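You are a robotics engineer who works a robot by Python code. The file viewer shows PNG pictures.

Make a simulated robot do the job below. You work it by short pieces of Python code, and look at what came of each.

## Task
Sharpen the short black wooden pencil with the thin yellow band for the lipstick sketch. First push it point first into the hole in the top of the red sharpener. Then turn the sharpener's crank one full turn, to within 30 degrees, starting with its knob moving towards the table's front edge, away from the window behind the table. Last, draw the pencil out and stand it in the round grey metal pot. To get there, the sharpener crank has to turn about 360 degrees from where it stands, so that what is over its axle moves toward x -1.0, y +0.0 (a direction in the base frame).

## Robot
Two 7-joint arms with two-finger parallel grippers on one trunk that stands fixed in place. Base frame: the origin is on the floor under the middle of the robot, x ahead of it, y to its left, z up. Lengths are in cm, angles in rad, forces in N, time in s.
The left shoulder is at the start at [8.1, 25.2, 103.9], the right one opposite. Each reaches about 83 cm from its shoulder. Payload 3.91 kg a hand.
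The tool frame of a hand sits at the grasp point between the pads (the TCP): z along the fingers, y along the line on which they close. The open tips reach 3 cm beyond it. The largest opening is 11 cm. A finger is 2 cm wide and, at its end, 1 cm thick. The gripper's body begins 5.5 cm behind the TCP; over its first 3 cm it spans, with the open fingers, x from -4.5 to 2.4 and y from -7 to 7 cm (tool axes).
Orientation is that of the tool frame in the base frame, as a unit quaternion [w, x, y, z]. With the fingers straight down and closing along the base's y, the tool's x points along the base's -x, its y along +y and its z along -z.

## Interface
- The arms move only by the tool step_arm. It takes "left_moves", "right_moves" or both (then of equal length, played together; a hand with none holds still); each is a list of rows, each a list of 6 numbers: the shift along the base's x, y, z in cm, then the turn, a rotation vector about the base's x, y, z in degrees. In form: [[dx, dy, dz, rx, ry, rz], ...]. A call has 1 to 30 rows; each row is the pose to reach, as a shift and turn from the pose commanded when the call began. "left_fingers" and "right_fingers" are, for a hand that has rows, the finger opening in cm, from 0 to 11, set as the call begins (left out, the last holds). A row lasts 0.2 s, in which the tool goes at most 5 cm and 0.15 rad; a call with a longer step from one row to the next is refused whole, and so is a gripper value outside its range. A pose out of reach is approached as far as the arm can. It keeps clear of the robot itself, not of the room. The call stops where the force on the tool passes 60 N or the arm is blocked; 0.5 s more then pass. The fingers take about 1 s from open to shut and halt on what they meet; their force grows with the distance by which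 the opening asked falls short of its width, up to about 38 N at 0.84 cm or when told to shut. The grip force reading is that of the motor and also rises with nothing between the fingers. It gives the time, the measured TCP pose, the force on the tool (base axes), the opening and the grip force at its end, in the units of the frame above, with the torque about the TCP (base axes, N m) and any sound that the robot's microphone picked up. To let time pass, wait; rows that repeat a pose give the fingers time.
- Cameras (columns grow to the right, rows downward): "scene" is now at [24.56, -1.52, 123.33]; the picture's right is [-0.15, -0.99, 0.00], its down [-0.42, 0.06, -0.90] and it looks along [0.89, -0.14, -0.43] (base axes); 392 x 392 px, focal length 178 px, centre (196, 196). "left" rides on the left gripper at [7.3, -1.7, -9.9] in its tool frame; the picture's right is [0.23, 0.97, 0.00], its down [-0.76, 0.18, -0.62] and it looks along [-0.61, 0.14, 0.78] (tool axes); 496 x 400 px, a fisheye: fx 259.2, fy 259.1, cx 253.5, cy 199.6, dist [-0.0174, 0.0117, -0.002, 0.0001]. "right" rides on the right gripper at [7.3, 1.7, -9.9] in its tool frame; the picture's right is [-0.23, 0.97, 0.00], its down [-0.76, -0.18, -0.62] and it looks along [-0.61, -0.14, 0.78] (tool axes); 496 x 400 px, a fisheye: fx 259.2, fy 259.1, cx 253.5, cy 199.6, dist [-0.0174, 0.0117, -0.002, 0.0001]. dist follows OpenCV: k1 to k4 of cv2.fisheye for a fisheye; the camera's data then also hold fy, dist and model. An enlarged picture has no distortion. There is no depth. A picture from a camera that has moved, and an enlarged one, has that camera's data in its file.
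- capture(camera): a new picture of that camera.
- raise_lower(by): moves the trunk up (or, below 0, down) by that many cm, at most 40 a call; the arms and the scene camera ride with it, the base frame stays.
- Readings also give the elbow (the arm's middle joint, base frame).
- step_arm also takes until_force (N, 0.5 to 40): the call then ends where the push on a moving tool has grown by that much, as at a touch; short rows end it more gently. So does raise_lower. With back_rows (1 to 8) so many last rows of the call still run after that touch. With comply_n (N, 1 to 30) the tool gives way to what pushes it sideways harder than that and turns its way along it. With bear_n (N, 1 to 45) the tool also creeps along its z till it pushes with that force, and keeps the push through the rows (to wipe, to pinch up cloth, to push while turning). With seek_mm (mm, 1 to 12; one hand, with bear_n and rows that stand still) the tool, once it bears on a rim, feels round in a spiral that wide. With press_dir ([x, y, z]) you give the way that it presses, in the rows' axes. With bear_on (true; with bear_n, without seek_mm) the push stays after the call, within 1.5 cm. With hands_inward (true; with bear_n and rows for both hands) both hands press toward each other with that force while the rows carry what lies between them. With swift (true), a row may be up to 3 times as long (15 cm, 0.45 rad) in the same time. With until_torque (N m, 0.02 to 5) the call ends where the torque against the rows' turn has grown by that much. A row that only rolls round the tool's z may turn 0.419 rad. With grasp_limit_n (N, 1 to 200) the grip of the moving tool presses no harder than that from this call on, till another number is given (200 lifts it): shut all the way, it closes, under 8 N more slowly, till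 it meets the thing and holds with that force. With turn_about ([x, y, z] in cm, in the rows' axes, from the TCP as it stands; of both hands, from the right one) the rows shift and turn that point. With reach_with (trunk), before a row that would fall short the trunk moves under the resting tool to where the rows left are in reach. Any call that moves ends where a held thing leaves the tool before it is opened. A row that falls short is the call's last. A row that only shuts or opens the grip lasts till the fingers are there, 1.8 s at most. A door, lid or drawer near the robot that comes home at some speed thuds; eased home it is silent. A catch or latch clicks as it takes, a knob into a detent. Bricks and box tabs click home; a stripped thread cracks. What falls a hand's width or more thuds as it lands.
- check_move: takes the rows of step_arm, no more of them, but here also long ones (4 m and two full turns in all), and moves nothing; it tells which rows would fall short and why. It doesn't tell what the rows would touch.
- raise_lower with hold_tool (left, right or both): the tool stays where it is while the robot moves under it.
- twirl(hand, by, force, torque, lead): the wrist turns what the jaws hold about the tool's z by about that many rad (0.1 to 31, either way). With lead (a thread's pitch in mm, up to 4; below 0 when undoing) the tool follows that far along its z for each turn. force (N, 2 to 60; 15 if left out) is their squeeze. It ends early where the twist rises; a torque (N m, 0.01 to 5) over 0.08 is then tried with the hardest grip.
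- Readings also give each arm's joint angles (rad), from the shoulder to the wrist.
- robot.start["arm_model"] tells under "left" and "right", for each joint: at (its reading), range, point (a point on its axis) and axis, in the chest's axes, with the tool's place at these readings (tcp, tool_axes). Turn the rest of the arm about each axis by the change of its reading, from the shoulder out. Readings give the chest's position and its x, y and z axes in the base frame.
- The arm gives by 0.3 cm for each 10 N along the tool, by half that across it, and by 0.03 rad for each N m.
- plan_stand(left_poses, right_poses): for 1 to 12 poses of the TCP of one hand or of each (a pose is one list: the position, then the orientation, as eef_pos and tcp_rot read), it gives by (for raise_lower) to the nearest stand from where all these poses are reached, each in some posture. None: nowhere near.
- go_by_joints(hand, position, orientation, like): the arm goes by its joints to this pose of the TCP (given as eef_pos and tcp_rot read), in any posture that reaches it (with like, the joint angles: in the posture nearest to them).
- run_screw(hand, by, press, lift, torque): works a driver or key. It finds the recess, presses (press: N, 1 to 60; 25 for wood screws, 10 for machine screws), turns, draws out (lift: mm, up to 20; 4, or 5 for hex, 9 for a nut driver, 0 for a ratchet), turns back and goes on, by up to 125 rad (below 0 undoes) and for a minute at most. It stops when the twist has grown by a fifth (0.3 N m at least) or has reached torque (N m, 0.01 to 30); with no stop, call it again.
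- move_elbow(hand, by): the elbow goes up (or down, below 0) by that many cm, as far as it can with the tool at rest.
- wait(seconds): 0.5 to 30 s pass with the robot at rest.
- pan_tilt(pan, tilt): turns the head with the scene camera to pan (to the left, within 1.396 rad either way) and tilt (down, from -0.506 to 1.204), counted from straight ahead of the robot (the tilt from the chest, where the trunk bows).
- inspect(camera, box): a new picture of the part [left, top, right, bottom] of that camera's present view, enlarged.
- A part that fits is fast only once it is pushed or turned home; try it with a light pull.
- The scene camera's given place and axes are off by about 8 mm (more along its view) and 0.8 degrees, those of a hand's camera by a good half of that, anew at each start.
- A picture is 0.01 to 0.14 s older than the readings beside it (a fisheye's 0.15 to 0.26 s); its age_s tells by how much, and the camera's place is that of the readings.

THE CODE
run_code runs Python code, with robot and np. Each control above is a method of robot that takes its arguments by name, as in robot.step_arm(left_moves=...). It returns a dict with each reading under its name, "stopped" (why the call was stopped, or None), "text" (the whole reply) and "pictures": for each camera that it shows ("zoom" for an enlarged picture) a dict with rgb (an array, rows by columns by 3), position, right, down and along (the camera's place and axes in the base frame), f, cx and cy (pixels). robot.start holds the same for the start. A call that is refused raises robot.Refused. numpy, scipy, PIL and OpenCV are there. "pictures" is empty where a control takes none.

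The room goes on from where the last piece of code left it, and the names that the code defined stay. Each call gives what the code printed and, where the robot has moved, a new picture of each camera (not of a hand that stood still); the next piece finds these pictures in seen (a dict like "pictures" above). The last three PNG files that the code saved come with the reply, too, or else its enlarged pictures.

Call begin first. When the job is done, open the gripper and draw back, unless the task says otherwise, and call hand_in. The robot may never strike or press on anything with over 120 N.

Request:
begin()

```text
The code runs in /workdir/runs/start0.
t: 0.0
left_eef_pos: [36.58, -0.49, 114.9]
left_tcp_rot: [0.0, -0.001, 1.0, 0.0]
left_force: [1.3, 0.2, -0.5]
left_wrist_torque: [0.0, 0.01, 0.0]
left_grip_width: 11.02
left_grip_force: 0.0
left_joint angles: [2.606, 0.133, -1.121, 1.614, -1.052, 2.011, -1.438]
left_elbow: [37.46, 26.99, 119.76]
right_eef_pos: [33.23, -48.31, 114.24]
right_tcp_rot: [0.0, 0.001, 1.0, 0.001]
right_force: [0.2, -0.5, -1.0]
right_wrist_torque: [-0.02, -0.02, -0.04]
right_grip_width: 11.01
right_grip_force: 0.1
right_joint angles: [0.934, 2.22, 0.035, 1.778, 2.281, -1.812, 0.192]
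right_elbow: [3.89, -51.61, 124.13]
trunk travel left (down, up): [-30.0, 21.4]
chest position: [6.3, -0.02, 104.99]
chest axes: [[0.8328, 0.0, -0.5536], [0.0, 1.0, 0.0], [0.5536, 0.0, 0.8328]]
head pan, tilt: [-0.15, 0.443]
at 0 s; pictures: scene, right, left
```

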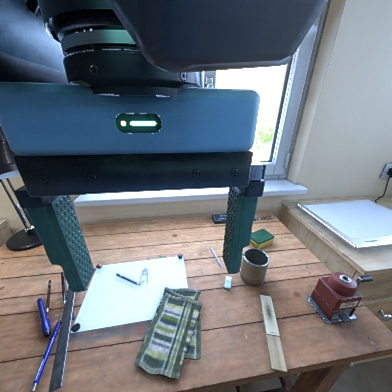

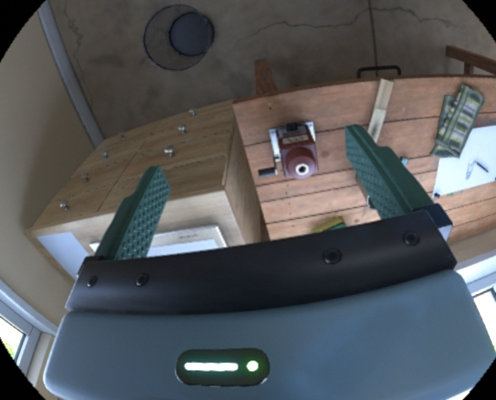

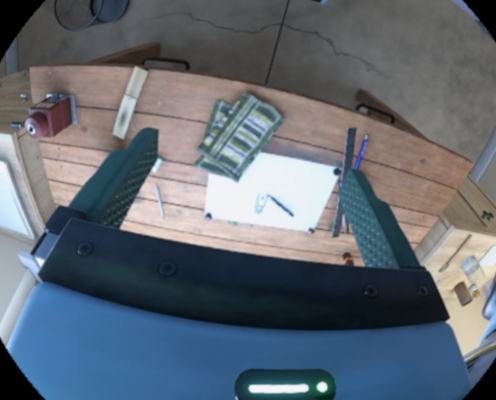

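```python
print(robot.start.keys())
for k,v in robot.start['pictures'].items():
    print(k,{a:b for a,b in v.items() if a!='rgb'})
print(robot.start['arm_model'])
robot.inspect(camera='scene',box=[10,240,140,392])
robot.inspect(camera='scene',box=[90,240,190,320])
robot.inspect(camera='scene',box=[280,250,392,350])
```

```text
dict_keys(['stopped', 'text', 't', 'left_eef_pos', 'left_tcp_rot', 'left_force', 'left_wrist_torque', 'left_grip_width', 'left_grip_force', 'left_joint angles', 'left_elbow', 'right_eef_pos', 'right_tcp_rot', 'right_force', 'right_wrist_torque', 'right_grip_width', 'right_grip_force', 'right_joint angles', 'right_elbow', 'trunk travel left (down, up)', 'chest position', 'chest axes', 'head pan, tilt', 'pictures', 'arm_model'])
scene {'position': array([ 24.56,  -1.52, 123.33]), 'right': array([-0.15  , -0.9887,  0.    ]), 'down': array([-0.4248,  0.0645, -0.903 ]), 'along': array([ 0.8928, -0.1355, -0.4297]), 'f': 178.3, 'cx': 196.0, 'cy': 196.0, 'age_s': 0.019}
right {'position': array([ 25.86, -46.41, 123.94]), 'right': array([ 2.272e-01,  9.739e-01, -2.000e-04]), 'down': array([ 0.7614, -0.1775,  0.6236]), 'along': array([ 0.6072, -0.1418, -0.7817]), 'f': 259.2, 'cx': 253.5, 'cy': 199.6, 'fy': 259.1, 'dist': array([-0.0174,  0.0117, -0.002 ,  0.0001]), 'model': 'fisheye', 'age_s': 0.18}
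left {'position': array([ 29.41,  -2.07, 124.93]), 'right': array([-2.270e-01,  9.739e-01, -1.000e-04]), 'down': array([0.7621, 0.1776, 0.6227]), 'along': array([ 0.6064,  0.1413, -0.7824]), 'f': 259.2, 'cx': 253.5, 'cy': 199.6, 'fy': 259.1, 'dist': array([-0.0174,  0.0117, -0.002 ,  0.0001]), 'model': 'fisheye', 'age_s': 0.235}
{'left': {'at': [2.60595, 0.13352, -1.12033, 1.61408, -1.05261, 2.00992, -1.43885], 'range': [[-1.15192, 2.96706], [-0.40143, 2.56563], [-2.56563, 2.56563], [0.03491, 2.51327], [-2.86234, 2.86234], [-2.00713, 2.00713], [-3.00197, 3.00197]], 'point': [[2.0, 18.2, 0.0], [2.0, 25.2, 0.0], [7.05, 26.53, 8.51], [17.9, 26.95, 29.34], [16.08, 18.41, 34.77], [9.09, -0.33, 40.78], [12.13, -0.33, 36.21]], 'axis': [[0.0, -1.0, 0.0], [-0.8599, 0.0, 0.5104], [-0.5059, -0.133, -0.8523], [0.8037, -0.4315, -0.4097], [0.3348, 0.8972, -0.288], [0.8254, -0.1318, 0.549], [-0.5538, 0.0001, 0.8327]], 'slides': [False, False, False, False, False, False, False], 'tcp': [19.61, -0.33, 24.96], 'tool_axes': [[-0.8327, 0.0002, -0.5538], [0.0002, 1.0, 0.0], [0.5538, -0.0001, -0.8327]]}, 'right': {'at': [0.93288, 2.22093, 0.03526, 1.77901, 2.2808, -1.81235, 0.19199], 'range': [[-1.15192, 2.96706], [-0.40143, 2.56563], [-2.56563, 2.56563], [0.03491, 2.51327], [-2.86234, 2.86234], [-2.00713, 2.00713], [-3.00197, 3.00197]], 'point': [[2.0, -18.2, 0.0], [2.0, -25.2, 0.0], [-2.85, -33.15, 3.6], [-12.46, -51.63, 14.45], [-7.04, -52.13, 23.17], [6.76, -48.26, 38.37], [9.81, -48.25, 33.79]], 'axis': [[0.0, -1.0, 0.0], [-0.5955, 0.0, -0.8034], [-0.4862, -0.796, 0.3604], [-0.6601, 0.6049, 0.4454], [0.6607, 0.1854, 0.7274], [0.1592, -0.9816, 0.1056], [0.5542, 0.0004, -0.8324]], 'slides': [False, False, False, False, False, False, False], 'tcp': [17.29, -48.25, 22.55], 'tool_axes': [[-0.8324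, -0.0002, -0.5542], [-0.0003, 1.0, 0.0002], [0.5542, 0.0004, -0.8324]]}}
at 0 s; pictures: 002_zoom.png, 003_zoom.png, 004_zoom.png
```

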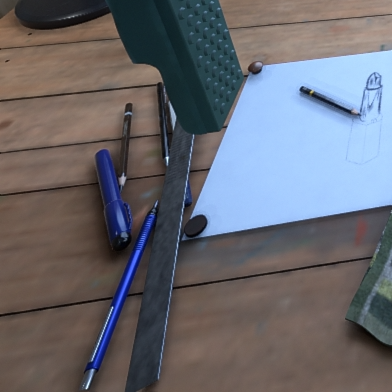

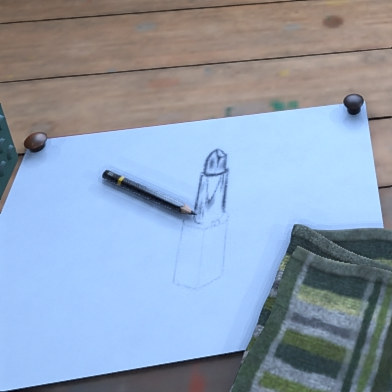

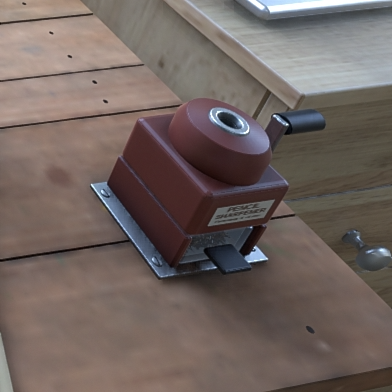

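```python
import cv2, math
from scipy.spatial.transform import Rotation as Rot
from PIL import Image
def ray(p,u,v):
    if p.get('model')=='fisheye':
        K=np.array([[p['f'],0,p['cx']],[0,p['fy'],p['cy']],[0,0,1.]])
        x=(u-p['cx'])/p['f']; y=(v-p['cy'])/p['fy']
        td=math.hypot(x,y); th=td; k=p['dist']
        for _ in range(20):
            th=td/(1+k[0]*th**2+k[1]*th**4+k[2]*th**6+k[3]*th**8)
        s=math.sin(th)/td if td>1e-9 else 1
        d=np.array([x*s,y*s,math.cos(th)])
    else:
        d=np.array([(u-p['cx'])/p['f'],(v-p['cy'])/p.get('fy',p['f']),1.])
    w=d[0]*np.array(p['right'])+d[1]*np.array(p['down'])+d[2]*np.array(p['along'])
    return np.array(p['position'],float), w/np.linalg.norm(w)
def proj(p,X):
    d=np.array(X,float)-np.array(p['position'])
    c=np.array([d@p['right'],d@p['down'],d@p['along']])
    if p.get('model')=='fisheye':
        r=math.hypot(c[0],c[1]); th=math.atan2(r,c[2]); k=p['dist']
        td=th*(1+k[0]*th**2+k[1]*th**4+k[2]*th**6+k[3]*th**8)
        return np.array([p['cx']+p['f']*td*c[0]/r,p['cy']+p['fy']*td*c[1]/r])
    return np.array([p['cx']+p['f']*c[0]/c[2],p['cy']+p.get('fy',p['f'])*c[1]/c[2]])
def tri(*rays):
    A=np.zeros((3,3));b=np.zeros(3)
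    for o,d in rays:
        M=np.eye(3)-np.outer(d,d);A+=M;b+=M@o
    X=np.linalg.solve(A,b)
    return X.round(2),[round(float(np.linalg.norm(np.cross(X-o,d))),2) for o,d in rays]
def onz(r,z):
    o,d=r; return (o+d*(z-o[2])/d[2]).round(2)
np.set_printoptions(suppress=True,precision=3)
a=robot.inspect(camera='left',box=[235,175,315,235])
b=robot.inspect(camera='right',box=[245,110,335,190])
c=robot.inspect(camera='left',box=[10,80,90,150])
for r in (a,b,c): print({k:v for k,v in r['pictures']['zoom'].items() if k!='rgb'}, r['pictures']['zoom']['rgb'].shape)
```

```text
{'position': array([ 29.41,  -2.07, 124.93]), 'right': array([-0.227,  0.974, -0.   ]), 'down': array([0.762, 0.178, 0.623]), 'along': array([ 0.606,  0.141, -0.782]), 'f': 1571.6, 'cx': 112.7, 'cy': 214.0, 'age_s': 0.235} (496, 496, 3)
{'position': array([ 25.86, -46.41, 123.94]), 'right': array([ 0.227,  0.974, -0.   ]), 'down': array([ 0.761, -0.177,  0.624]), 'along': array([ 0.607, -0.142, -0.782]), 'f': 1321.7, 'cx': 45.2, 'cy': 519.8, 'age_s': 0.18} (496, 496, 3)
{'position': array([ 29.41,  -2.07, 124.93]), 'right': array([-0.227,  0.974, -0.   ]), 'down': array([0.762, 0.178, 0.623]), 'along': array([ 0.606,  0.141, -0.782]), 'f': 594.7, 'cx': 940.0, 'cy': 546.2, 'age_s': 0.235} (496, 496, 3)
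at 0 s; pictures: 005_zoom.png, 006_zoom.png, 007_zoom.png
```

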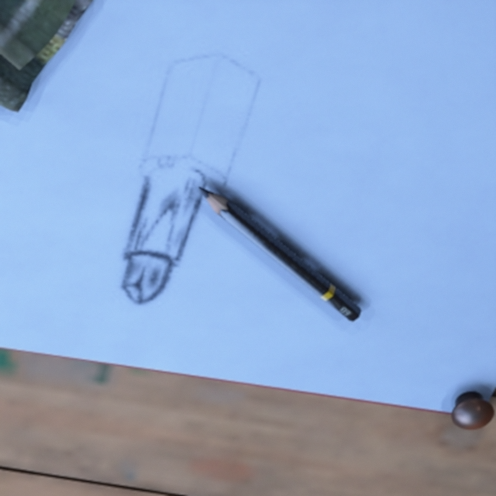

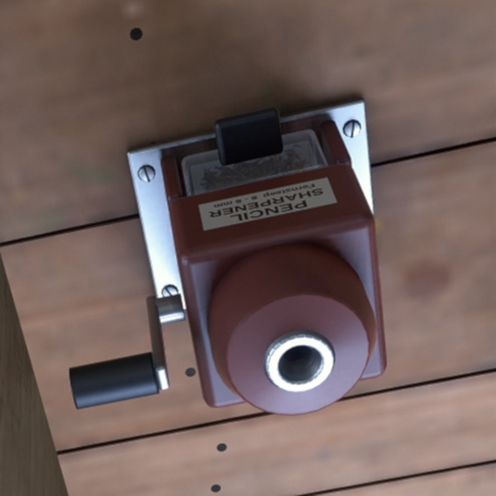

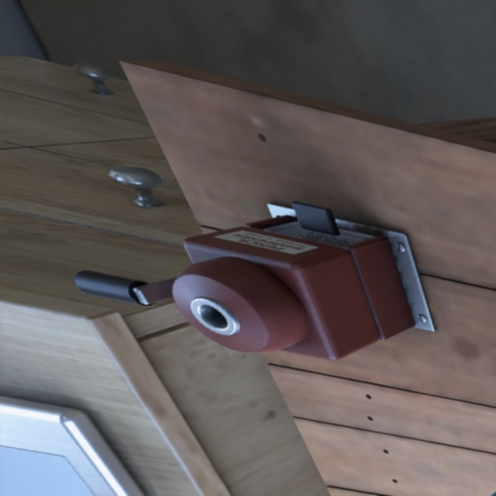

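```python
def zoom(cam,box): return robot.inspect(camera=cam,box=box)['pictures']['zoom']
A=a['pictures']['zoom'];B=b['pictures']['zoom'];C=c['pictures']['zoom']
S1=zoom('scene',[90,240,190,320]); S2=zoom('scene',[280,250,392,350])
print('hole',tri(ray(B,300,362),ray(C,215,316),ray(S2,229,121)))
print('hole BC',tri(ray(B,300,362),ray(C,215,316)))
print('knob end',tri(ray(B,73,389),ray(C,77,279),ray(S2,323,119)))
print('knob root',tri(ray(B,156,373),ray(C,137,291),ray(S2,288,123)))
print('screw',tri(ray(B,352,128),ray(C,401,247),ray(S2,157,260)))
print('screw',tri(ray(C,423,320),ray(S2,104,192)))
print('tip',tri(ray(A,199,187),ray(S1,198,215)))
print('end',tri(ray(A,357,315),ray(S1,104,175)))
S3=zoom('scene',[200,215,290,305])
```

```text
hole (array([ 50.72, -43.49,  86.03]), [0.07, 0.97, 0.91])
hole BC (array([ 50.87, -43.49,  86.61]), [0.49, 0.49])
knob end (array([ 50.37, -51.21,  85.42]), [0.06, 1.04, 1.02])
knob root (array([ 50.46, -48.31,  85.32]), [0.06, 0.97, 0.95])
screw (array([ 48.18, -39.48,  74.67]), [0.18, 0.92, 0.74])
screw (array([ 65.93, -56.55,  52.32]), [0.47, 0.47])
tip (array([75.83, 13.06, 61.46]), [0.21, 0.21])
end (array([81.78, 23.4 , 62.1 ]), [0.24, 0.24])
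at 0 s; pictures: 008_zoom.png, 009_zoom.png, 010_zoom.png
```

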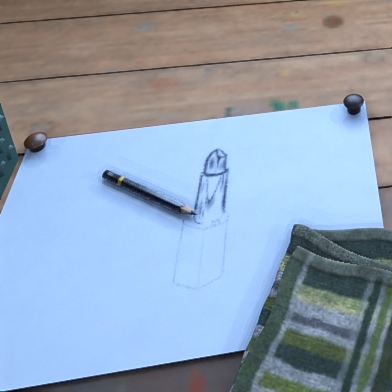

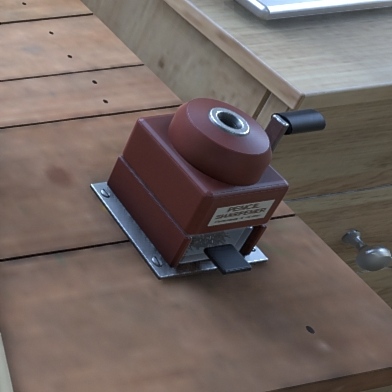

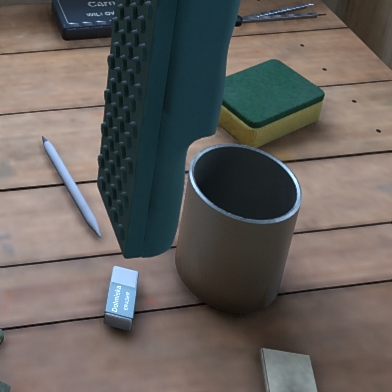

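```python
print('tip',onz(ray(A,199,187),75.4),onz(ray(S1,198,215),75.4))
print('end',onz(ray(A,357,315),75.4),onz(ray(S1,104,175),75.4))
for z in (83,84,85): print('pot rim',onz(ray(S3,245,182),z),onz(ray(S3,190,170),z),onz(ray(S3,301,196),z))
print('pot base front',onz(ray(S3,235,316),75))
def frame(z,y):
    z=np.array(z,float);z/=np.linalg.norm(z);y=np.array(y,float);y-=z*(y@z);y/=np.linalg.norm(y)
    return Rot.from_matrix(np.column_stack([np.cross(y,z),y,z]))
def q(R):
    x=R.as_quat();return [float(x[3]),float(x[0]),float(x[1]),float(x[2])]
def Rq(w): return Rot.from_quat([w[1],w[2],w[3],w[0]])
for el in (0,30,45):
  for az in (-90,-60,-45):
    e=np.radians(el);aa=np.radians(az)
    z=[np.cos(e)*np.cos(aa),np.cos(e)*np.sin(aa),-np.sin(e)]
    for s in (1,-1):
        R=frame(z,s*np.array([-np.sin(aa),np.cos(aa),0]))
        r=robot.plan_stand(left_poses=[[50.7,-43.5,90]+q(R)])
        print(el,az,s,R.as_matrix()[:,0],r['text'][:150])
```

```text
tip [65.68  9.9  75.4 ] [64.22  9.61 75.4 ]
end [70.78 18.22 75.4 ] [69.27 17.79 75.4 ]
pot rim [ 62.69 -25.99  83.  ] [ 64.38 -22.62  83.  ] [ 60.88 -29.21  83.  ]
pot rim [ 61.75 -25.38  84.  ] [ 63.4  -22.09  84.  ] [ 59.98 -28.53  84.  ]
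pot rim [ 60.8  -24.78  85.  ] [ 62.41 -21.57  85.  ] [ 59.08 -27.84  85.  ]
pot base front [ 58.43 -24.44  75.  ]
0 -90 1 [ 0.  0. -1.] by: None
0 -90 -1 [0. 0. 1.] by: None
0 -60 1 [ 0.  0. -1.] by: None
0 -60 -1 [-0.  0.  1.] by: None
0 -45 1 [ 0.  0. -1.] by: None
0 -45 -1 [0. 0. 1.] by: None
30 -90 1 [-0.     0.5   -0.866] by: None
30 -90 -1 [ 0.    -0.5    0.866] by: None
30 -60 1 [-0.25   0.433 -0.866] by: None
30 -60 -1 [ 0.25  -0.433  0.866] by: None
30 -45 1 [-0.354  0.354 -0.866] by: None
30 -45 -1 [ 0.354 -0.354  0.866] by: None
45 -90 1 [-0.     0.707 -0.707] by: None
45 -90 -1 [ 0.    -0.707  0.707] by: None
45 -60 1 [-0.354  0.612 -0.707] by: None
45 -60 -1 [ 0.354 -0.612  0.707] by: None
45 -45 1 [-0.5    0.5   -0.707] by: None
45 -45 -1 [ 0.5   -0.5    0.707] by: None
at 0 s; pictures: scene
```

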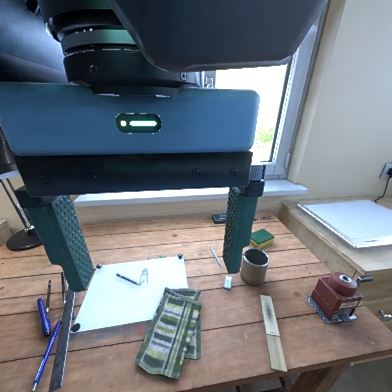

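```python
u=np.array([-0.52,-0.854,0]); n=np.array([0.854,-0.52,0])
for tilt in (-30,-15,0,20,40):
    t=np.radians(tilt); z=np.cos(t)*np.array([0,0,-1.])+np.sin(t)*u
    for s in (1,-1):
        R=frame(z,s*n)
        r=robot.plan_stand(right_poses=[[68.5,15.5,77.5]+q(R)])
        l=robot.plan_stand(left_poses=[[68.5,15.5,77.5]+q(R)])
        print(tilt,s,R.as_matrix()[:,0],'R',r['text'][:100],'| L',l['text'][:100])
for yaw in range(0,360,45):
    aa=np.radians(yaw)
    R=frame([0,0,-1],[-np.sin(aa),np.cos(aa),0])
    print(yaw,[robot.plan_stand(right_poses=[p+q(R)])['text'] for p in ([50.7,-43.5,92],[50.7,-43.5,100],[62,-25,84],[62,-25,98])])
```

```text
-30 1 [0.45 0.74 0.5 ] R by: None | L by: -20.0
-30 -1 [-0.45 -0.74 -0.5 ] R by: None | L by: -20.0
-15 1 [0.502 0.825 0.259] R by: None | L by: -20.0
-15 -1 [-0.502 -0.825 -0.259] R by: None | L by: -20.0
0 1 [0.52  0.854 0.   ] R by: None | L by: -20.0
0 -1 [-0.52  -0.854 -0.   ] R by: None | L by: -20.0
20 1 [ 0.489  0.803 -0.342] R by: None | L by: -20.0
20 -1 [-0.489 -0.803  0.342] R by: None | L by: -20.0
40 1 [ 0.398  0.654 -0.643] R by: None | L by: None
40 -1 [-0.398 -0.654  0.643] R by: None | L by: None
0 ['by: 0.0', 'by: 0.0', 'by: -10.0', 'by: 0.0']
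45 ['by: 0.0', 'by: 0.0', 'by: -10.0', 'by: 0.0']
90 ['by: 0.0', 'by: 0.0', 'by: -10.0', 'by: 0.0']
135 ['by: 0.0', 'by: 0.0', 'by: -10.0', 'by: 0.0']
180 ['by: 0.0', 'by: 0.0', 'by: -10.0', 'by: 0.0']
225 ['by: 0.0', 'by: 0.0', 'by: -10.0', 'by: 0.0']
270 ['by: 0.0', 'by: 0.0', 'by: -10.0', 'by: 0.0']
315 ['by: 0.0', 'by: 0.0', 'by: -10.0', 'by: 0.0']
at 0 s; pictures: scene
```

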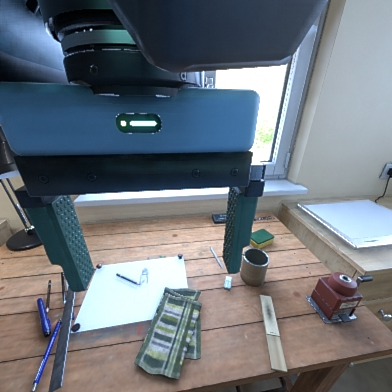

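```python
state={'last':robot.start}
def upd(r):
    state['last']={**state['last'],**r}; return r
def pose(h):
    L=state['last']; return np.array(L[h+'_eef_pos'],float),Rq(L[h+'_tcp_rot'])
def show(r,hs=('left','right')):
    print('t',r.get('t'),'stopped',r['stopped'])
    for h in hs:
        if h+'_eef_pos' in r:
            print(' ',h,'pos',r[h+'_eef_pos'],'rot',r[h+'_tcp_rot'],'F',r[h+'_force'],'T',r[h+'_wrist_torque'],'w',r[h+'_grip_width'],'gf',r[h+'_grip_force'])
            print('     j',r[h+'_joint angles'],'elb',r[h+'_elbow'])
    for line in r['text'].split('\n'):
        if not line.startswith(('left_','right_','t:','chest axes','head pan')): print('  |',line)
def mkrows(h,p=None,R=None,step=4.0,ang=0.13,nmin=1):
    p0,R0=pose(h)
    p=p0 if p is None else np.array(p,float); R=R0 if R is None else R
    d=p-p0; rv=(R*R0.inv()).as_rotvec()
    n=max(nmin,int(np.ceil(np.linalg.norm(d)/step)),int(np.ceil(np.linalg.norm(rv)/ang)))
    return [list(map(float,np.r_[d*i/n,np.degrees(rv)*i/n])) for i in range(1,n+1)]
def chk(h,p=None,R=None,**k):
    rows=mkrows(h,p,R,**k); r=robot.check_move(**{h+'_moves':rows}); print('check',len(rows),r['text']); return r
def go(h,p=None,R=None,step=4.0,ang=0.13,fingers=None,quiet=False,nmin=1,hold=0,**kw):
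    rows=mkrows(h,p,R,step,ang,nmin); rows+= [rows[-1]]*hold
    assert len(rows)<=30,len(rows)
    a={h+'_moves':rows}
    if fingers is not None: a[h+'_fingers']=fingers
    r=upd(robot.step_arm(**a,**kw))
    if not quiet: show(r,(h,))
    return r
def save(p,name,scale=2):
    im=Image.fromarray(np.asarray(p['rgb']).astype(np.uint8)); im=im.resize((im.width*scale,im.height*scale),Image.BICUBIC); im.save(name)
chk('left',[42,22,115])
r=go('left',[42,22,115])
```

```text
check 6 every row is in reach
t 1.7 stopped None
  left pos [42.09, 22.36, 114.91] rot [0.0, 0.0, 1.0, -0.001] F [-0.1, 0.2, -0.1] T [-0.01, 0.02, 0.02] w 11.02 gf 0.1
     j [2.784, 0.764, -1.436, 1.756, -0.972, 2.007, -1.983] elb [29.26, 46.1, 119.39]
  | left joints allow a turn about the tool's z of: [0.873, -5.061]
  | trunk travel left (down, up): [-30.0, 21.4]
  | chest position: [6.31, -0.03, 104.94]
at 2 s; pictures: scene, left
```

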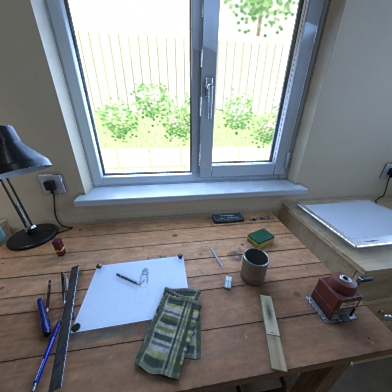

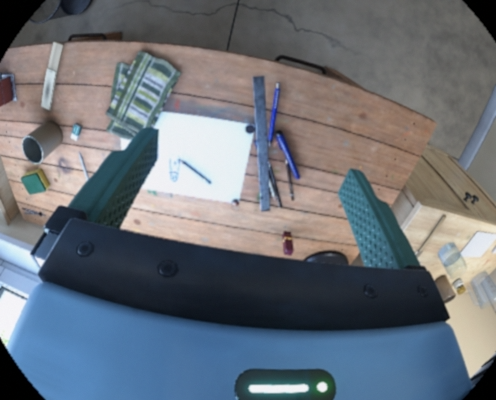

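```python
A2=zoom('left',[160,140,230,205]); A3=zoom('left',[240,110,330,220]); A4=zoom('left',[10,110,100,200])
```

```text
at 2 s; pictures: 086_zoom.png, 087_zoom.png, 088_zoom.png
```

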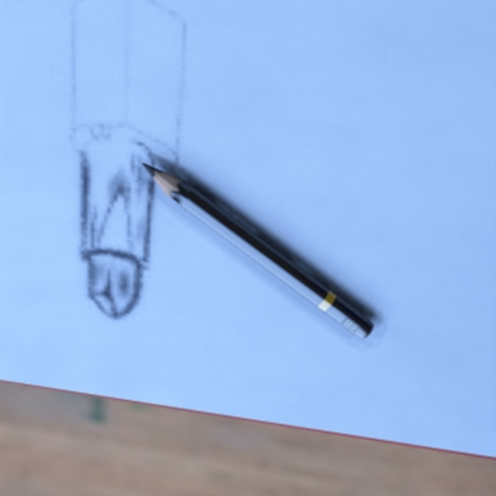

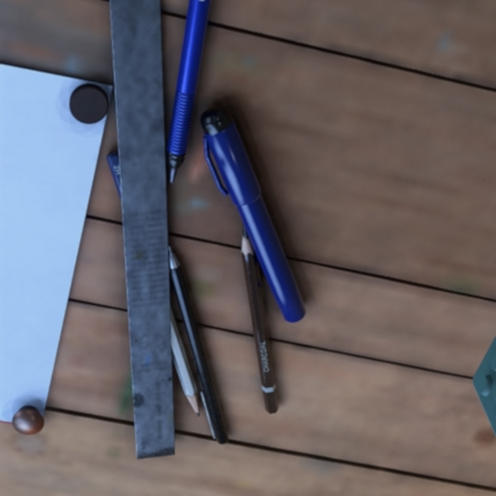

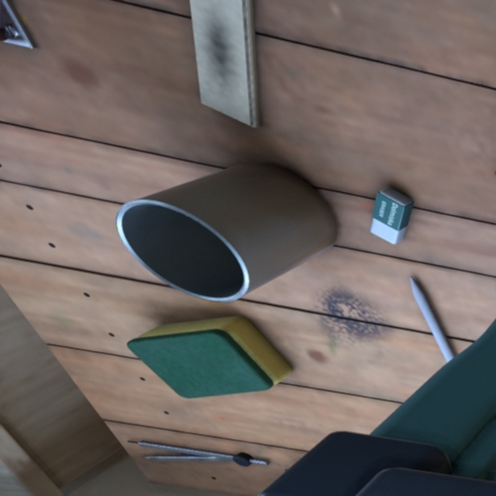

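```python
print('tip',tri(ray(A,199,187),ray(A2,143,164)))
print('end',tri(ray(A,357,315),ray(A2,370,332)))
print('pot',tri(ray(A4,182,250),ray(S3,245,182)))
r=upd(robot.raise_lower(by=-20)); show(r)
```

```text
tip (array([66.48, 10.16, 74.34]), [0.02, 0.02])
end (array([71.54, 18.58, 74.53]), [0.02, 0.02])
pot (array([ 64.55, -27.11,  81.96]), [0.67, 0.67])
t 4.7 stopped None
  left pos [43.76, 22.11, 93.15] rot [-0.019, -0.001, 1.0, -0.001] F [0.6, -0.5, 0.2] T [-0.01, -0.02, -0.03] w 11.02 gf 0.1
     j [2.951, 0.806, -1.381, 1.874, -0.895, 2.007, -1.873] elb [33.74, 46.91, 97.64]
  right pos [33.24, -48.32, 94.18] rot [0.001, 0.0, 1.0, 0.001] F [0.7, -0.2, 0.9] T [-0.01, 0.02, 0.01] w 11.01 gf 0.2
     j [1.361, 2.079, 0.035, 1.871, 2.236, -2.009, 0.309] elb [6.58, -54.32, 98.45]
  | trunk travel left (down, up): [-10.0, 41.4]
  | chest position: [11.72, -0.04, 84.64]
  | the left hand was carried 1.7 cm aside
at 5 s; pictures: scene, right, left
```

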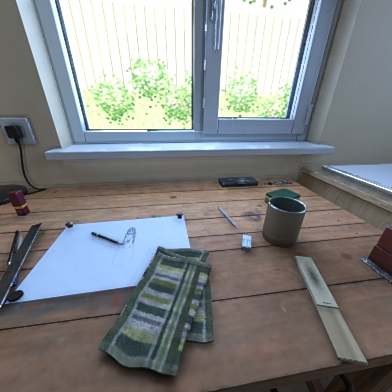

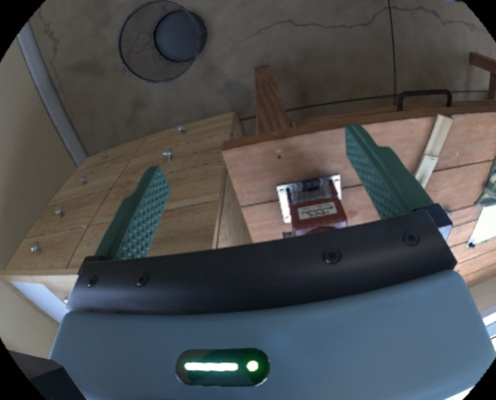

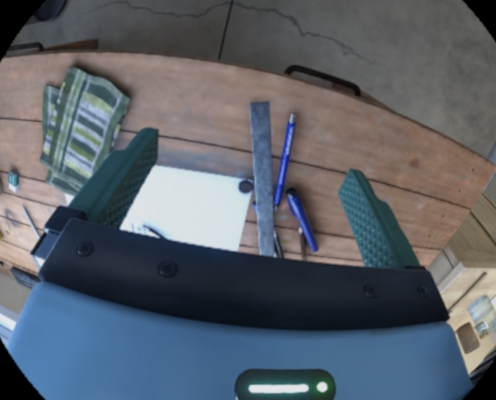

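```python
tip=np.array([66.48,10.16,74.4]); end=np.array([71.54,18.58,74.4])
u=(tip-end)/np.linalg.norm(tip-end)
def fzx(z,x):
    z=np.array(z,float);z/=np.linalg.norm(z);x=np.array(x,float);x-=z*(x@z);x/=np.linalg.norm(x)
    return Rot.from_matrix(np.column_stack([x,np.cross(z,x),z]))
Rp=fzx([0,0,-1],u)
g=tip-4*u
chk('left',[g[0],g[1],86],Rp)
chk('left',[g[0],g[1],77.2],Rp)
```

```text
check 8 every row is in reach
check 8 every row is in reach
at 5 s; pictures: scene
```

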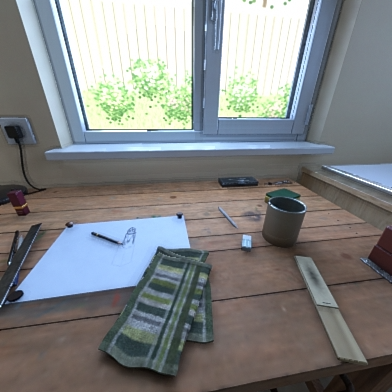

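```python
r=go('left',[g[0],g[1],85],Rp,step=3,ang=0.1,fingers=5,hold=2)
P=robot.capture(camera='left')['pictures']['left']
t_=proj(P,tip);e_=proj(P,end);print(t_,e_)
m=(t_+e_)/2
A5=zoom('left',[int(m[0]-80),int(m[1]-80),int(m[0]+80),int(m[1]+80)])
print(proj(A5,tip),proj(A5,end))
```

```text
t 7.4 stopped None
  left pos [68.51, 13.67, 85.09] rot [0.0, -0.492, 0.87, -0.001] F [-0.2, 1.3, -0.3] T [-0.02, 0.0, -0.01] w 5.0 gf 0.1
     j [2.756, 0.234, -1.665, 0.894, -1.262, 1.813, -1.433] elb [43.84, 29.85, 95.62]
  | left joints allow a turn about the tool's z of: [1.571, -4.538]
  | trunk travel left (down, up): [-10.0, 41.4]
  | chest position: [11.77, -0.07, 84.38]
[267.408  71.009] [241.106 173.111]
[285.527 124.521] [213.928 420.417]
at 7 s; pictures: scene, left, 096_zoom.png
```

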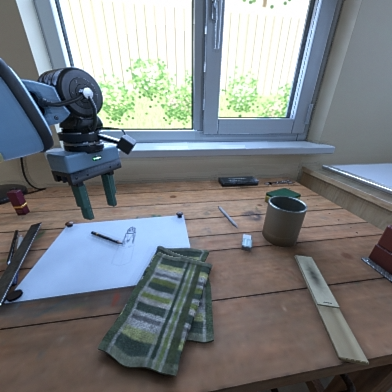

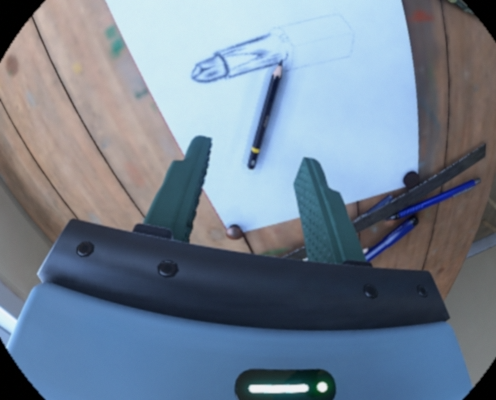

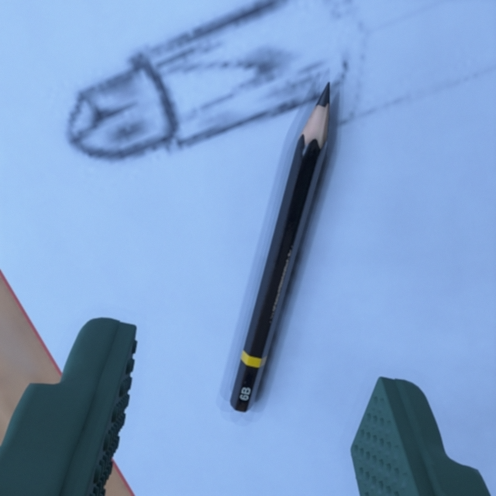

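```python
from scipy.optimize import least_squares
def corr(p,x):
    # apply mount error x (3 shift cm, 3 rot rad in camera axes)
    M=np.column_stack([p['right'],p['down'],p['along']])
    M2=M@Rot.from_rotvec(x[3:6]).as_matrix()
    d=dict(p); d['position']=np.array(p['position'])+M@x[:3]; d['right'],d['down'],d['along']=M2[:,0],M2[:,1],M2[:,2]
    return d
def bundle(obs,pts0,sp=0.3,sr=0.006,sig=0.0015,extra=None):
    names=list(pts0)
    def f(x):
        res=list(x[:3]/sp)+list(x[3:6]/sr)
        P_={n:x[6+3*i:9+3*i] for i,n in enumerate(names)}
        for p,n,uv in obs:
            res+=list((proj(corr(p,x),P_[n])-np.array(uv))/p['f']/sig)
        if extra: res+=list(extra(P_,x))
        return np.array(res)
    x0=np.r_[np.zeros(6),np.concatenate([pts0[n] for n in names])]
    s=least_squares(f,x0,x_scale=np.r_[[1,1,1,.02,.02,.02],np.ones(3*len(names))])
    cov=np.linalg.inv(s.jac.T@s.jac); sd=np.sqrt(np.diag(cov))
    print('mount',s.x[:3],np.degrees(s.x[3:6]),'sd',sd[:3],np.degrees(sd[3:6]),'cost',round(s.cost,2))
    out={}
    for i,n in enumerate(names):
        out[n]=s.x[6+3*i:9+3*i]; print(n,out[n].round(2),sd[6+3*i:9+3*i].round(2))
    return s.x[:6],out,s
obsL=[(A,'tip',(199,187)),(A2,'tip',(143,164)),(A5,'tip',(329,82)),(A,'end',(357,315)),(A2,'end',(370,332)),(A5,'end',(239,408)),
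      (A,'band',(329,292)),(A2,'band',(327,301)),(A5,'band',(252,360))]
xl,PL,s=bundle(obsL,{'tip':tip,'end':end,'band':end})
print(tri(ray(A,199,187),ray(A2,143,164),ray(A5,329,82)),tri(ray(A,357,315),ray(A2,370,332),ray(A5,239,408)))
print(onz(ray(A5,329,82),74.4),onz(ray(A5,239,408),74.4))
```

```text
mount [-0.865 -0.307 -0.238] [-0.041 -0.258  0.048] sd [0.207 0.251 0.27 ] [0.218 0.222 0.179] cost 13.53
tip [65.93  8.85 74.91] [0.19 0.17 0.37]
end [71.21 17.38 74.93] [0.16 0.19 0.38]
band [70.21 15.75 74.95] [0.16 0.19 0.38]
(array([65.46,  9.88, 75.61]), [0.07, 0.59, 0.58]) (array([70.73, 18.29, 75.24]), [0.15, 0.41, 0.49])
[65.11  9.55 74.4 ] [70.51 18.36 74.4 ]
at 7 s; pictures: none, as the robot has not moved
```

```python
p0,R0=pose('left')
for xx in (1,0,-1):
    print(xx,[proj(A5,p0+R0.apply([xx,s*2.5,3])).round(0) for s in (-1,1)])
r=go('left',[69,14,83],fzx([0,0,-1],[-1,0.35,0]),step=3,ang=0.13,hold=2)
P=robot.capture(camera='left')['pictures']['left']
m=(proj(P,PL['tip'])+proj(P,PL['end']))/2
A6=zoom('left',[int(m[0]-80),int(m[1]-80),int(m[0]+80),int(m[1]+80)])
```

```text
1 [array([149., 328.]), array([378., 377.])]
0 [array([142., 370.]), array([363., 415.])]
-1 [array([136., 409.]), array([348., 451.])]
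t 10.1 stopped None
  left pos [68.96, 14.07, 83.0] rot [-0.002, 0.17, 0.985, 0.0] F [0.2, 0.3, 0.1] T [0.01, 0.01, 0.01] w 5.0 gf 0.1
     j [2.71, 0.248, -1.623, 0.913, -1.316, 1.81, -2.796] elb [44.35, 30.55, 93.98]
  | left joints allow a turn about the tool's z of: [0.175, -5.934]
  | trunk travel left (down, up): [-10.0, 41.4]
  | chest position: [11.89, 0.09, 84.17]
at 10 s; pictures: scene, left, 100_zoom.png
```

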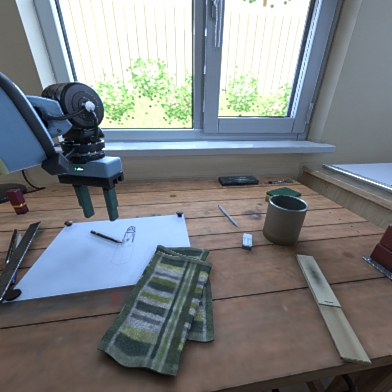

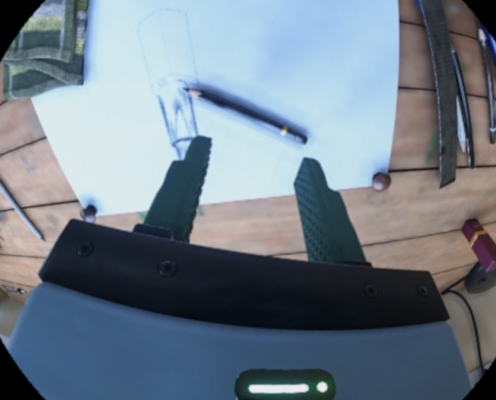

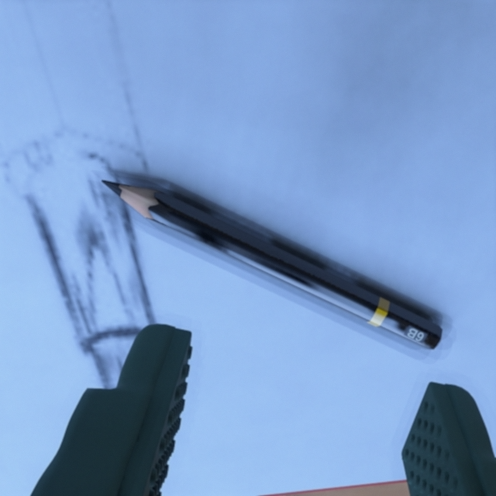

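```python
o6=[(A6,'tip',(102,181)),(A6,'end',(438,338)),(A6,'band',(379,313))]
xl,PL,s=bundle(obsL+o6,{'tip':tip,'end':end,'band':end}); print(s.fun.round(1))
xl,PL,s=bundle([o for o in obsL if o[0] is not A]+o6,{'tip':tip,'end':end,'band':end}); print(s.fun.round(1))
print(tri(ray(A5,329,82),ray(A6,102,181)),tri(ray(A5,239,408),ray(A6,438,338)))
```

```text
mount [-0.016  0.011  0.013] [ 0.831 -0.528  0.26 ] sd [0.036 0.189 0.238] [0.081 0.056 0.167] cost 27.98
tip [65.17  9.23 74.68] [0.04 0.04 0.34]
end [70.6  17.86 74.48] [0.04 0.05 0.35]
band [69.55 16.15 74.62] [0.04 0.03 0.35]
[-0.1  0.   0.   2.4 -1.5  0.8  0.5 -0.8 -4.4 -2.8  0.6  0.7  2.9  1.2
  0.  -0.  -0.5 -0.1  1.8  1.3 -0.7  0.2 -0.3 -0.6  0.7  0.9 -0.7 -0.4
  0.2 -0.4]
mount [0.152 0.254 0.201] [ 0.57 -1.03  0.27] sd [0.049 0.198 0.242] [0.149 0.104 0.322] cost 8.11
tip [65.34  9.48 75.63] [0.06 0.07 0.4 ]
end [70.52 17.66 75.57] [0.05 0.06 0.41]
band [69.52 16.04 75.7 ] [0.04 0.04 0.41]
[ 0.5  0.8  0.7  1.7 -3.   0.8 -0.8 -1.  -0.1  0.4  0.  -0.2  0.1 -0.1
 -0.2  0.5  0.2 -0.4 -0.1  0.   0.1  0.1  0.3  0.1]
(array([65.25,  9.46, 75.31]), [0.09, 0.09]) (array([70.38, 17.84, 75.41]), [0.08, 0.08])
at 10 s; pictures: none, as the robot has not moved
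```

```python
tip=np.array([65.27,9.45,75.4]); end=np.array([70.42,17.8,75.4])
u=(tip-end)/np.linalg.norm(tip-end); Rp=fzx([0,0,-1],u); g=tip-4*u; print(g)
r=go('left',[g[0],g[1],82],Rp,fingers=3.5,hold=1)
r=go('left',[g[0],g[1],79.7],Rp,step=1,hold=2)
A7=zoom('left',[170,60,340,230])
```

```text
[67.37  12.855 75.4  ]
t 12.9 stopped None
  left pos [67.56, 12.79, 81.99] rot [0.0, -0.489, 0.872, 0.002] F [-0.3, -0.1, -0.2] T [0.0, 0.01, -0.02] w 3.52 gf 0.0
     j [2.721, 0.281, -1.681, 1.038, -1.262, 1.745, -1.354] elb [43.81, 31.37, 94.66]
  | left joints allow a turn about the tool's z of: [1.571, -4.363]
  | trunk travel left (down, up): [-10.0, 41.4]
  | chest position: [11.83, 0.03, 84.74]
t 14.0 stopped None
  left pos [67.15, 12.85, 79.52] rot [0.001, -0.488, 0.873, 0.0] F [0.3, 0.8, -0.7] T [-0.01, -0.01, 0.04] w 3.52 gf 0.2
     j [2.688, 0.309, -1.688, 1.105, -1.278, 1.703, -1.325] elb [44.07, 32.67, 93.67]
  | left joints allow a turn about the tool's z of: [1.571, -4.363]
  | trunk travel left (down, up): [-10.0, 41.4]
  | chest position: [11.81, 0.02, 84.75]
at 14 s; pictures: scene, left, 104_zoom.png
```

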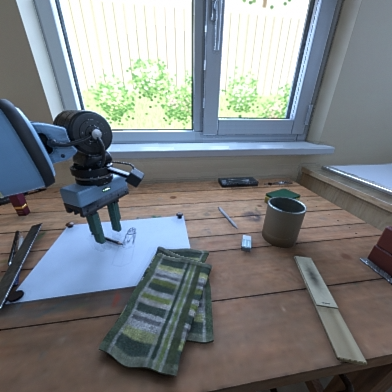

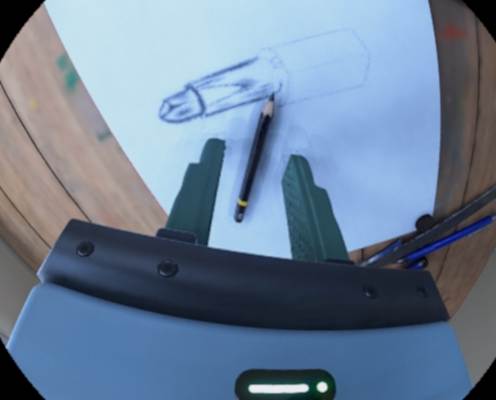

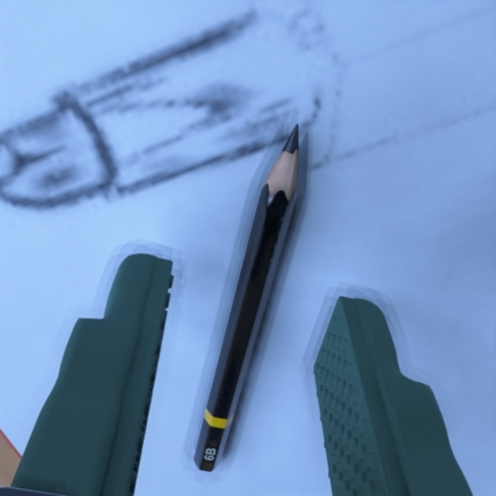

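```python
print(tri(ray(A5,329,82),ray(A6,102,181),ray(A7,297,124)),tri(ray(A5,239,408),ray(A6,438,338),ray(A7,206,467)))
rows=[[0,0,-0.15*i,0,0,0] for i in range(1,17)]
r=upd(robot.step_arm(left_moves=rows,until_force=3)); show(r,('left',))
```

```text
(array([65.22,  9.47, 75.4 ]), [0.09, 0.11, 0.05]) (array([70.32, 17.81, 75.56]), [0.11, 0.08, 0.05])
t 16.6 stopped stopped in row 11 (left hand): the force on the tool changed by as much as was asked; the commanded pose now lies on the row's line, as far along as the tool got
  left pos [67.3, 12.8, 78.3] rot [0.001, -0.488, 0.873, 0.0] F [0.1, 0.7, 0.0] T [-0.01, 0.01, 0.0] w 3.52 gf 0.1
     j [2.669, 0.319, -1.691, 1.129, -1.29, 1.681, -1.314] elb [44.19, 32.69, 93.14]
  | left joints allow a turn about the tool's z of: [1.571, -4.363]
  | trunk travel left (down, up): [-10.3, 41.1]
  | chest position: [11.82, 0.02, 84.75]
  | stopped in row 11 (left hand): the force on the tool changed by as much as was asked; the commanded pose now lies on the row's line, as far along as the tool got
at 17 s; pictures: scene, left
```

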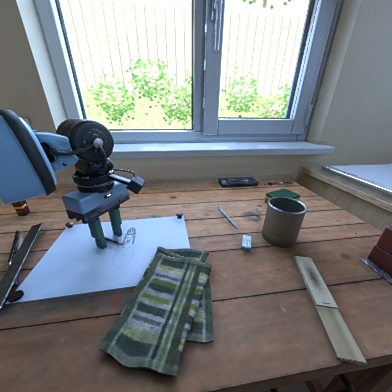

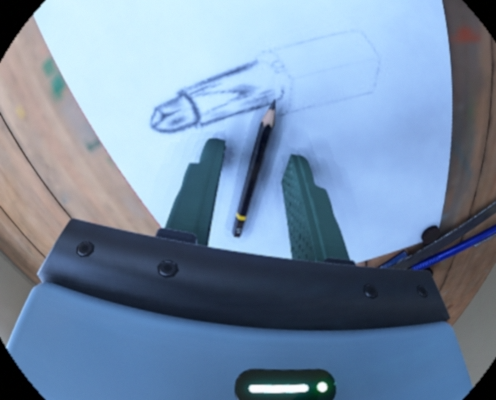

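```python
r=upd(robot.step_arm(left_moves=[[0,0,0.05,0,0,0]]*3,left_fingers=1.6)); show(r,('left',))
r=upd(robot.step_arm(left_moves=[[0,0,0,0,0,0]]*6,left_fingers=0,grasp_limit_n=22)); show(r,('left',))
A8=zoom('left',[170,80,340,250])
```

```text
t 18.2 stopped None
  left pos [67.29, 12.8, 78.31] rot [0.001, -0.488, 0.873, 0.0] F [-0.3, -0.2, 0.0] T [-0.02, 0.02, -0.02] w 1.59 gf 0.0
     j [2.669, 0.319, -1.691, 1.131, -1.29, 1.682, -1.314] elb [44.19, 32.69, 93.14]
  | left joints allow a turn about the tool's z of: [1.571, -4.363]
  | trunk travel left (down, up): [-10.3, 41.1]
  | chest position: [11.82, 0.02, 84.75]
t 19.9 stopped None
  left pos [67.3, 12.8, 78.31] rot [0.001, -0.488, 0.873, 0.0] F [0.5, -0.3, 1.0] T [-0.02, 0.0, -0.03] w 0.64 gf 29.4
     j [2.669, 0.319, -1.691, 1.131, -1.29, 1.681, -1.314] elb [44.19, 32.69, 93.14]
  | left joints allow a turn about the tool's z of: [1.571, -4.363]
  | trunk travel left (down, up): [-10.3, 41.1]
  | chest position: [11.82, 0.02, 84.75]
at 20 s; pictures: scene, left, 110_zoom.png
```

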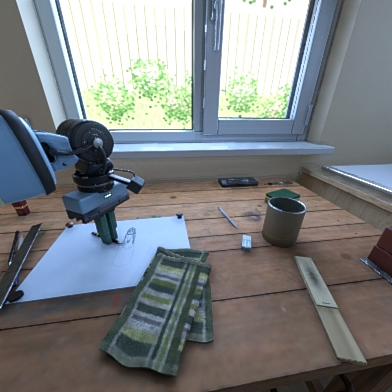

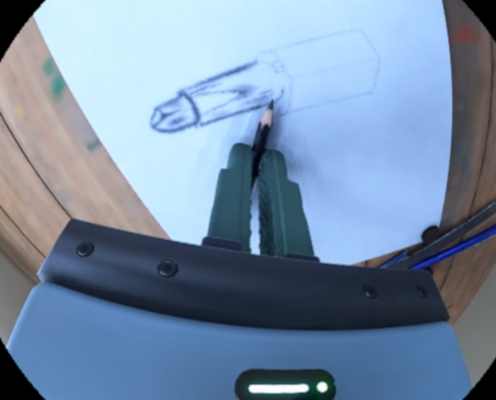

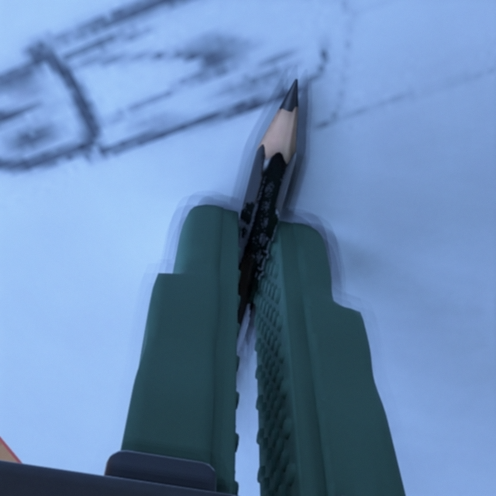

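```python
p0,R0=pose('left')
r=go('left',p0+[0,0,3],step=0.75)
r=go('left',p0+[-6,0,14],step=2.5,hold=1)
A9=zoom('left',[170,80,340,250])
# hand-over candidates: d = pencil's point direction; left z = perpendicular
H=np.array([52,-6,98.])
for name,d,zl in [('45',[0,.707,-.707],[0,-.707,-.707]),('vert-45',[0,0,-1],[.707,-.707,0]),('vert-90',[0,0,-1],[0,-1,0]),('horiz',[0,1,0],[0,0,-1]),('horiz45',[.707,.707,0],[0,0,-1])]:
    d=np.array(d,float);zl=np.array(zl,float);RL=fzx(zl,d)
    pl=H-2.6*zl; pr=H-5.8*d
    print(name,'L',robot.check_move(left_moves=mkrows('left',pl,RL,step=8,ang=0.3))['text'][:300])
```

```text
t 21.1 stopped None
  left pos [67.33, 12.87, 81.36] rot [0.001, -0.488, 0.873, 0.0] F [-0.4, 0.1, -0.9] T [0.0, 0.0, -0.01] w 0.64 gf 29.3
     j [2.707, 0.295, -1.67, 1.072, -1.274, 1.738, -1.339] elb [44.09, 31.78, 94.39]
  | left joints allow a turn about the tool's z of: [1.571, -4.363]
  | trunk travel left (down, up): [-10.3, 41.1]
  | chest position: [11.82, 0.02, 84.75]
t 22.8 stopped None
  left pos [61.25, 12.79, 92.35] rot [0.001, -0.488, 0.873, 0.0] F [-0.6, 0.0, 0.9] T [-0.02, -0.01, -0.04] w 0.64 gf 29.3
     j [2.88, 0.33, -1.569, 1.147, -1.169, 1.923, -1.232] elb [41.34, 33.01, 99.61]
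  | left joints allow a turn about the tool's z of: [1.745, -4.189]
  | trunk travel left (down, up): [-10.3, 41.1]
  | chest position: [11.83, 0.02, 84.74]
45 L left hand would fall short: row 9 (row 9: joint 7 at its end (1 is at the shoulder); short by 1.9 cm and 0.227 rad; another posture of the arm reaches the last pose; with reach_with the robot looks for a place from which the rows are in reach)
vert-45 L every row is in reach
vert-90 L left hand would fall short: row 10 (row 10: joint 7 at its end (1 is at the shoulder); short by 1.5 cm and 0.227 rad; another posture of the arm reaches the last pose; with reach_with the robot looks for a place from which the rows are in reach)
horiz L left hand would fall short: row 7, 8, 9 (row 7: joint 1, 6 at its end (1 is at the shoulder); short by 1.4 cm and 0.14 rad; the last pose is in reach with the trunk moved by 5.0 cm; with reach_with the robot looks for a place from which the rows are in reach)
horiz45 L left hand would fall short: row 8, 9, 10 (row 8: joint 1, 6 at its end (1 is at the shoulder); short by 1.6 cm and 0.192 rad; the last pose is in reach with the trunk moved by 5.0 cm; with reach_with the robot looks for a place from which the rows are in reach)
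at 23 s; pictures: scene, left, 114_zoom.png
```

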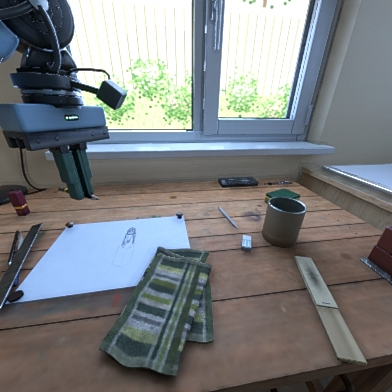

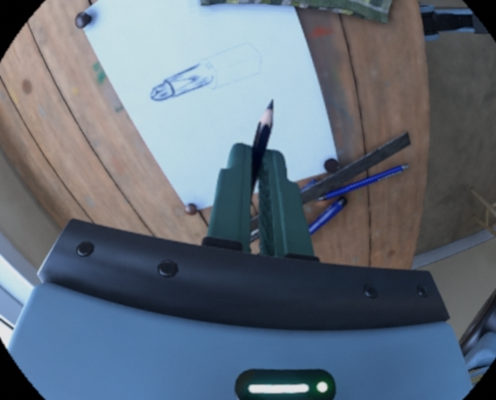

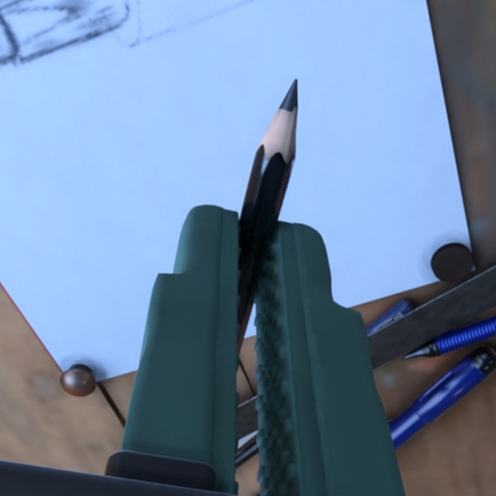

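```python
r=upd(robot.raise_lower(by=10)); show(r)
H=np.array([54,-8,95.])
zl=np.array([.707,-.707,0]); RL=fzx(zl,[0,0,-1])
chk('left',H-2.6*zl,RL)
RR=frame([0,0,-1],[-0.259,0.966,0])
chk('right',[45,-35,108],RR)
print(robot.plan_stand(right_poses=[list(H+[0,0,5.8])+q(RR),list(H+[0,0,13])+q(RR)])['text'])
chk('right',H+[0,0,13],RR)
```

```text
t 24.6 stopped None
  left pos [61.35, 12.77, 102.29] rot [0.002, -0.488, 0.873, -0.003] F [-0.6, 0.7, 0.6] T [0.01, 0.02, 0.01] w 0.64 gf 29.4
     j [2.642, 0.26, -1.384, 1.004, -1.388, 2.007, -1.302] elb [40.34, 30.91, 107.59]
  right pos [33.38, -48.09, 104.17] rot [0.0, 0.0, 1.0, 0.002] F [-0.7, -0.8, -0.1] T [-0.01, 0.0, 0.02] w 11.01 gf 0.0
     j [1.103, 2.037, 0.131, 1.838, 2.189, -1.972, 0.325] elb [6.09, -54.64, 109.73]
  | trunk travel left (down, up): [-20.3, 31.1]
  | chest position: [8.47, 0.09, 95.54]
check 18 left hand would fall short: row 17, 18 (row 17: joint 5 at its end (1 is at the shoulder); short by 1.2 cm and 0.122 rad; another posture of the arm reaches the last pose; with reach_with the robot looks for a place from which the rows are in reach)
check 5 every row is in reach
by: 20.0
check 12 right hand would fall short: row 10, 11, 12 (row 10: joint 2, 6 at its end (1 is at the shoulder); short by 3.6 cm and 0.017 rad; another posture of the arm reaches the last pose; with reach_with the robot looks for a place from which the rows are in reach)
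at 25 s; pictures: scene, right, left
```

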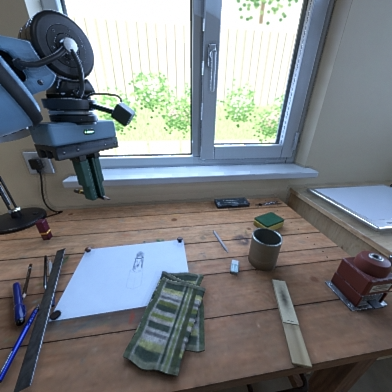

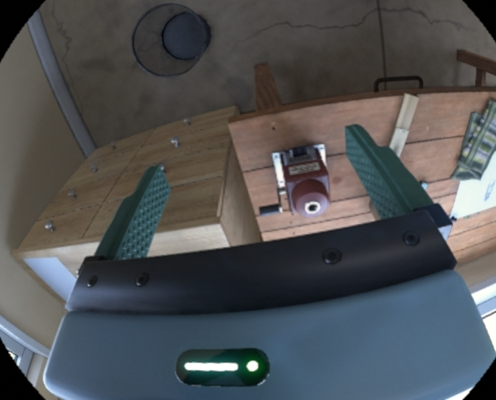

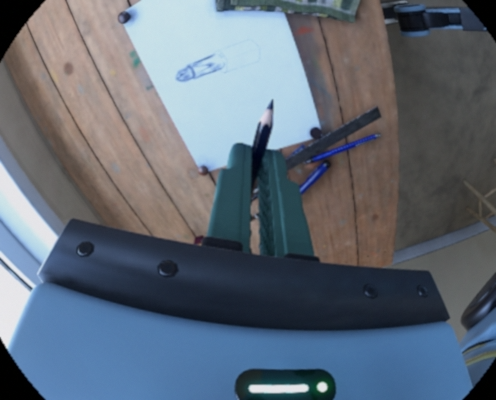

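```python
hole=np.array([50.8,-43.5,86.3])
def zat(cam,X,half):
    P=robot.capture(camera=cam)['pictures'][cam]; m=proj(P,X)
    W,Hh=(392,392) if cam=='scene' else (496,400)
    cx=int(np.clip(m[0],half,W-half)); cy=int(np.clip(m[1],half,Hh-half))
    return zoom(cam,[cx-half,cy-half,cx+half,cy+half])
B1=zat('right',[50.8,-45,82],50)
R1=fzx([0,0,-1],[-1,0,0])
chk('right',[49,-46,96],R1)
r=go('right',[49,-46,96],R1,step=3,hold=2)
B2=zat('right',[50.8,-45,83],80)
```

```text
check 5 every row is in reach
t 26.4 stopped None
  right pos [48.86, -46.15, 96.07] rot [0.001, 0.0, 1.0, 0.0] F [-0.4, 0.2, -0.4] T [0.01, -0.02, -0.02] w 11.01 gf 0.0
     j [0.419, 2.255, 0.298, 1.611, 2.227, -1.52, 0.218] elb [18.38, -50.63, 114.74]
  | right joints allow a turn about the tool's z of: [2.967, -3.316]
  | trunk travel left (down, up): [-20.3, 31.1]
  | chest position: [8.42, -0.03, 95.6]
at 26 s; pictures: scene, right, 128_zoom.png, 132_zoom.png
```

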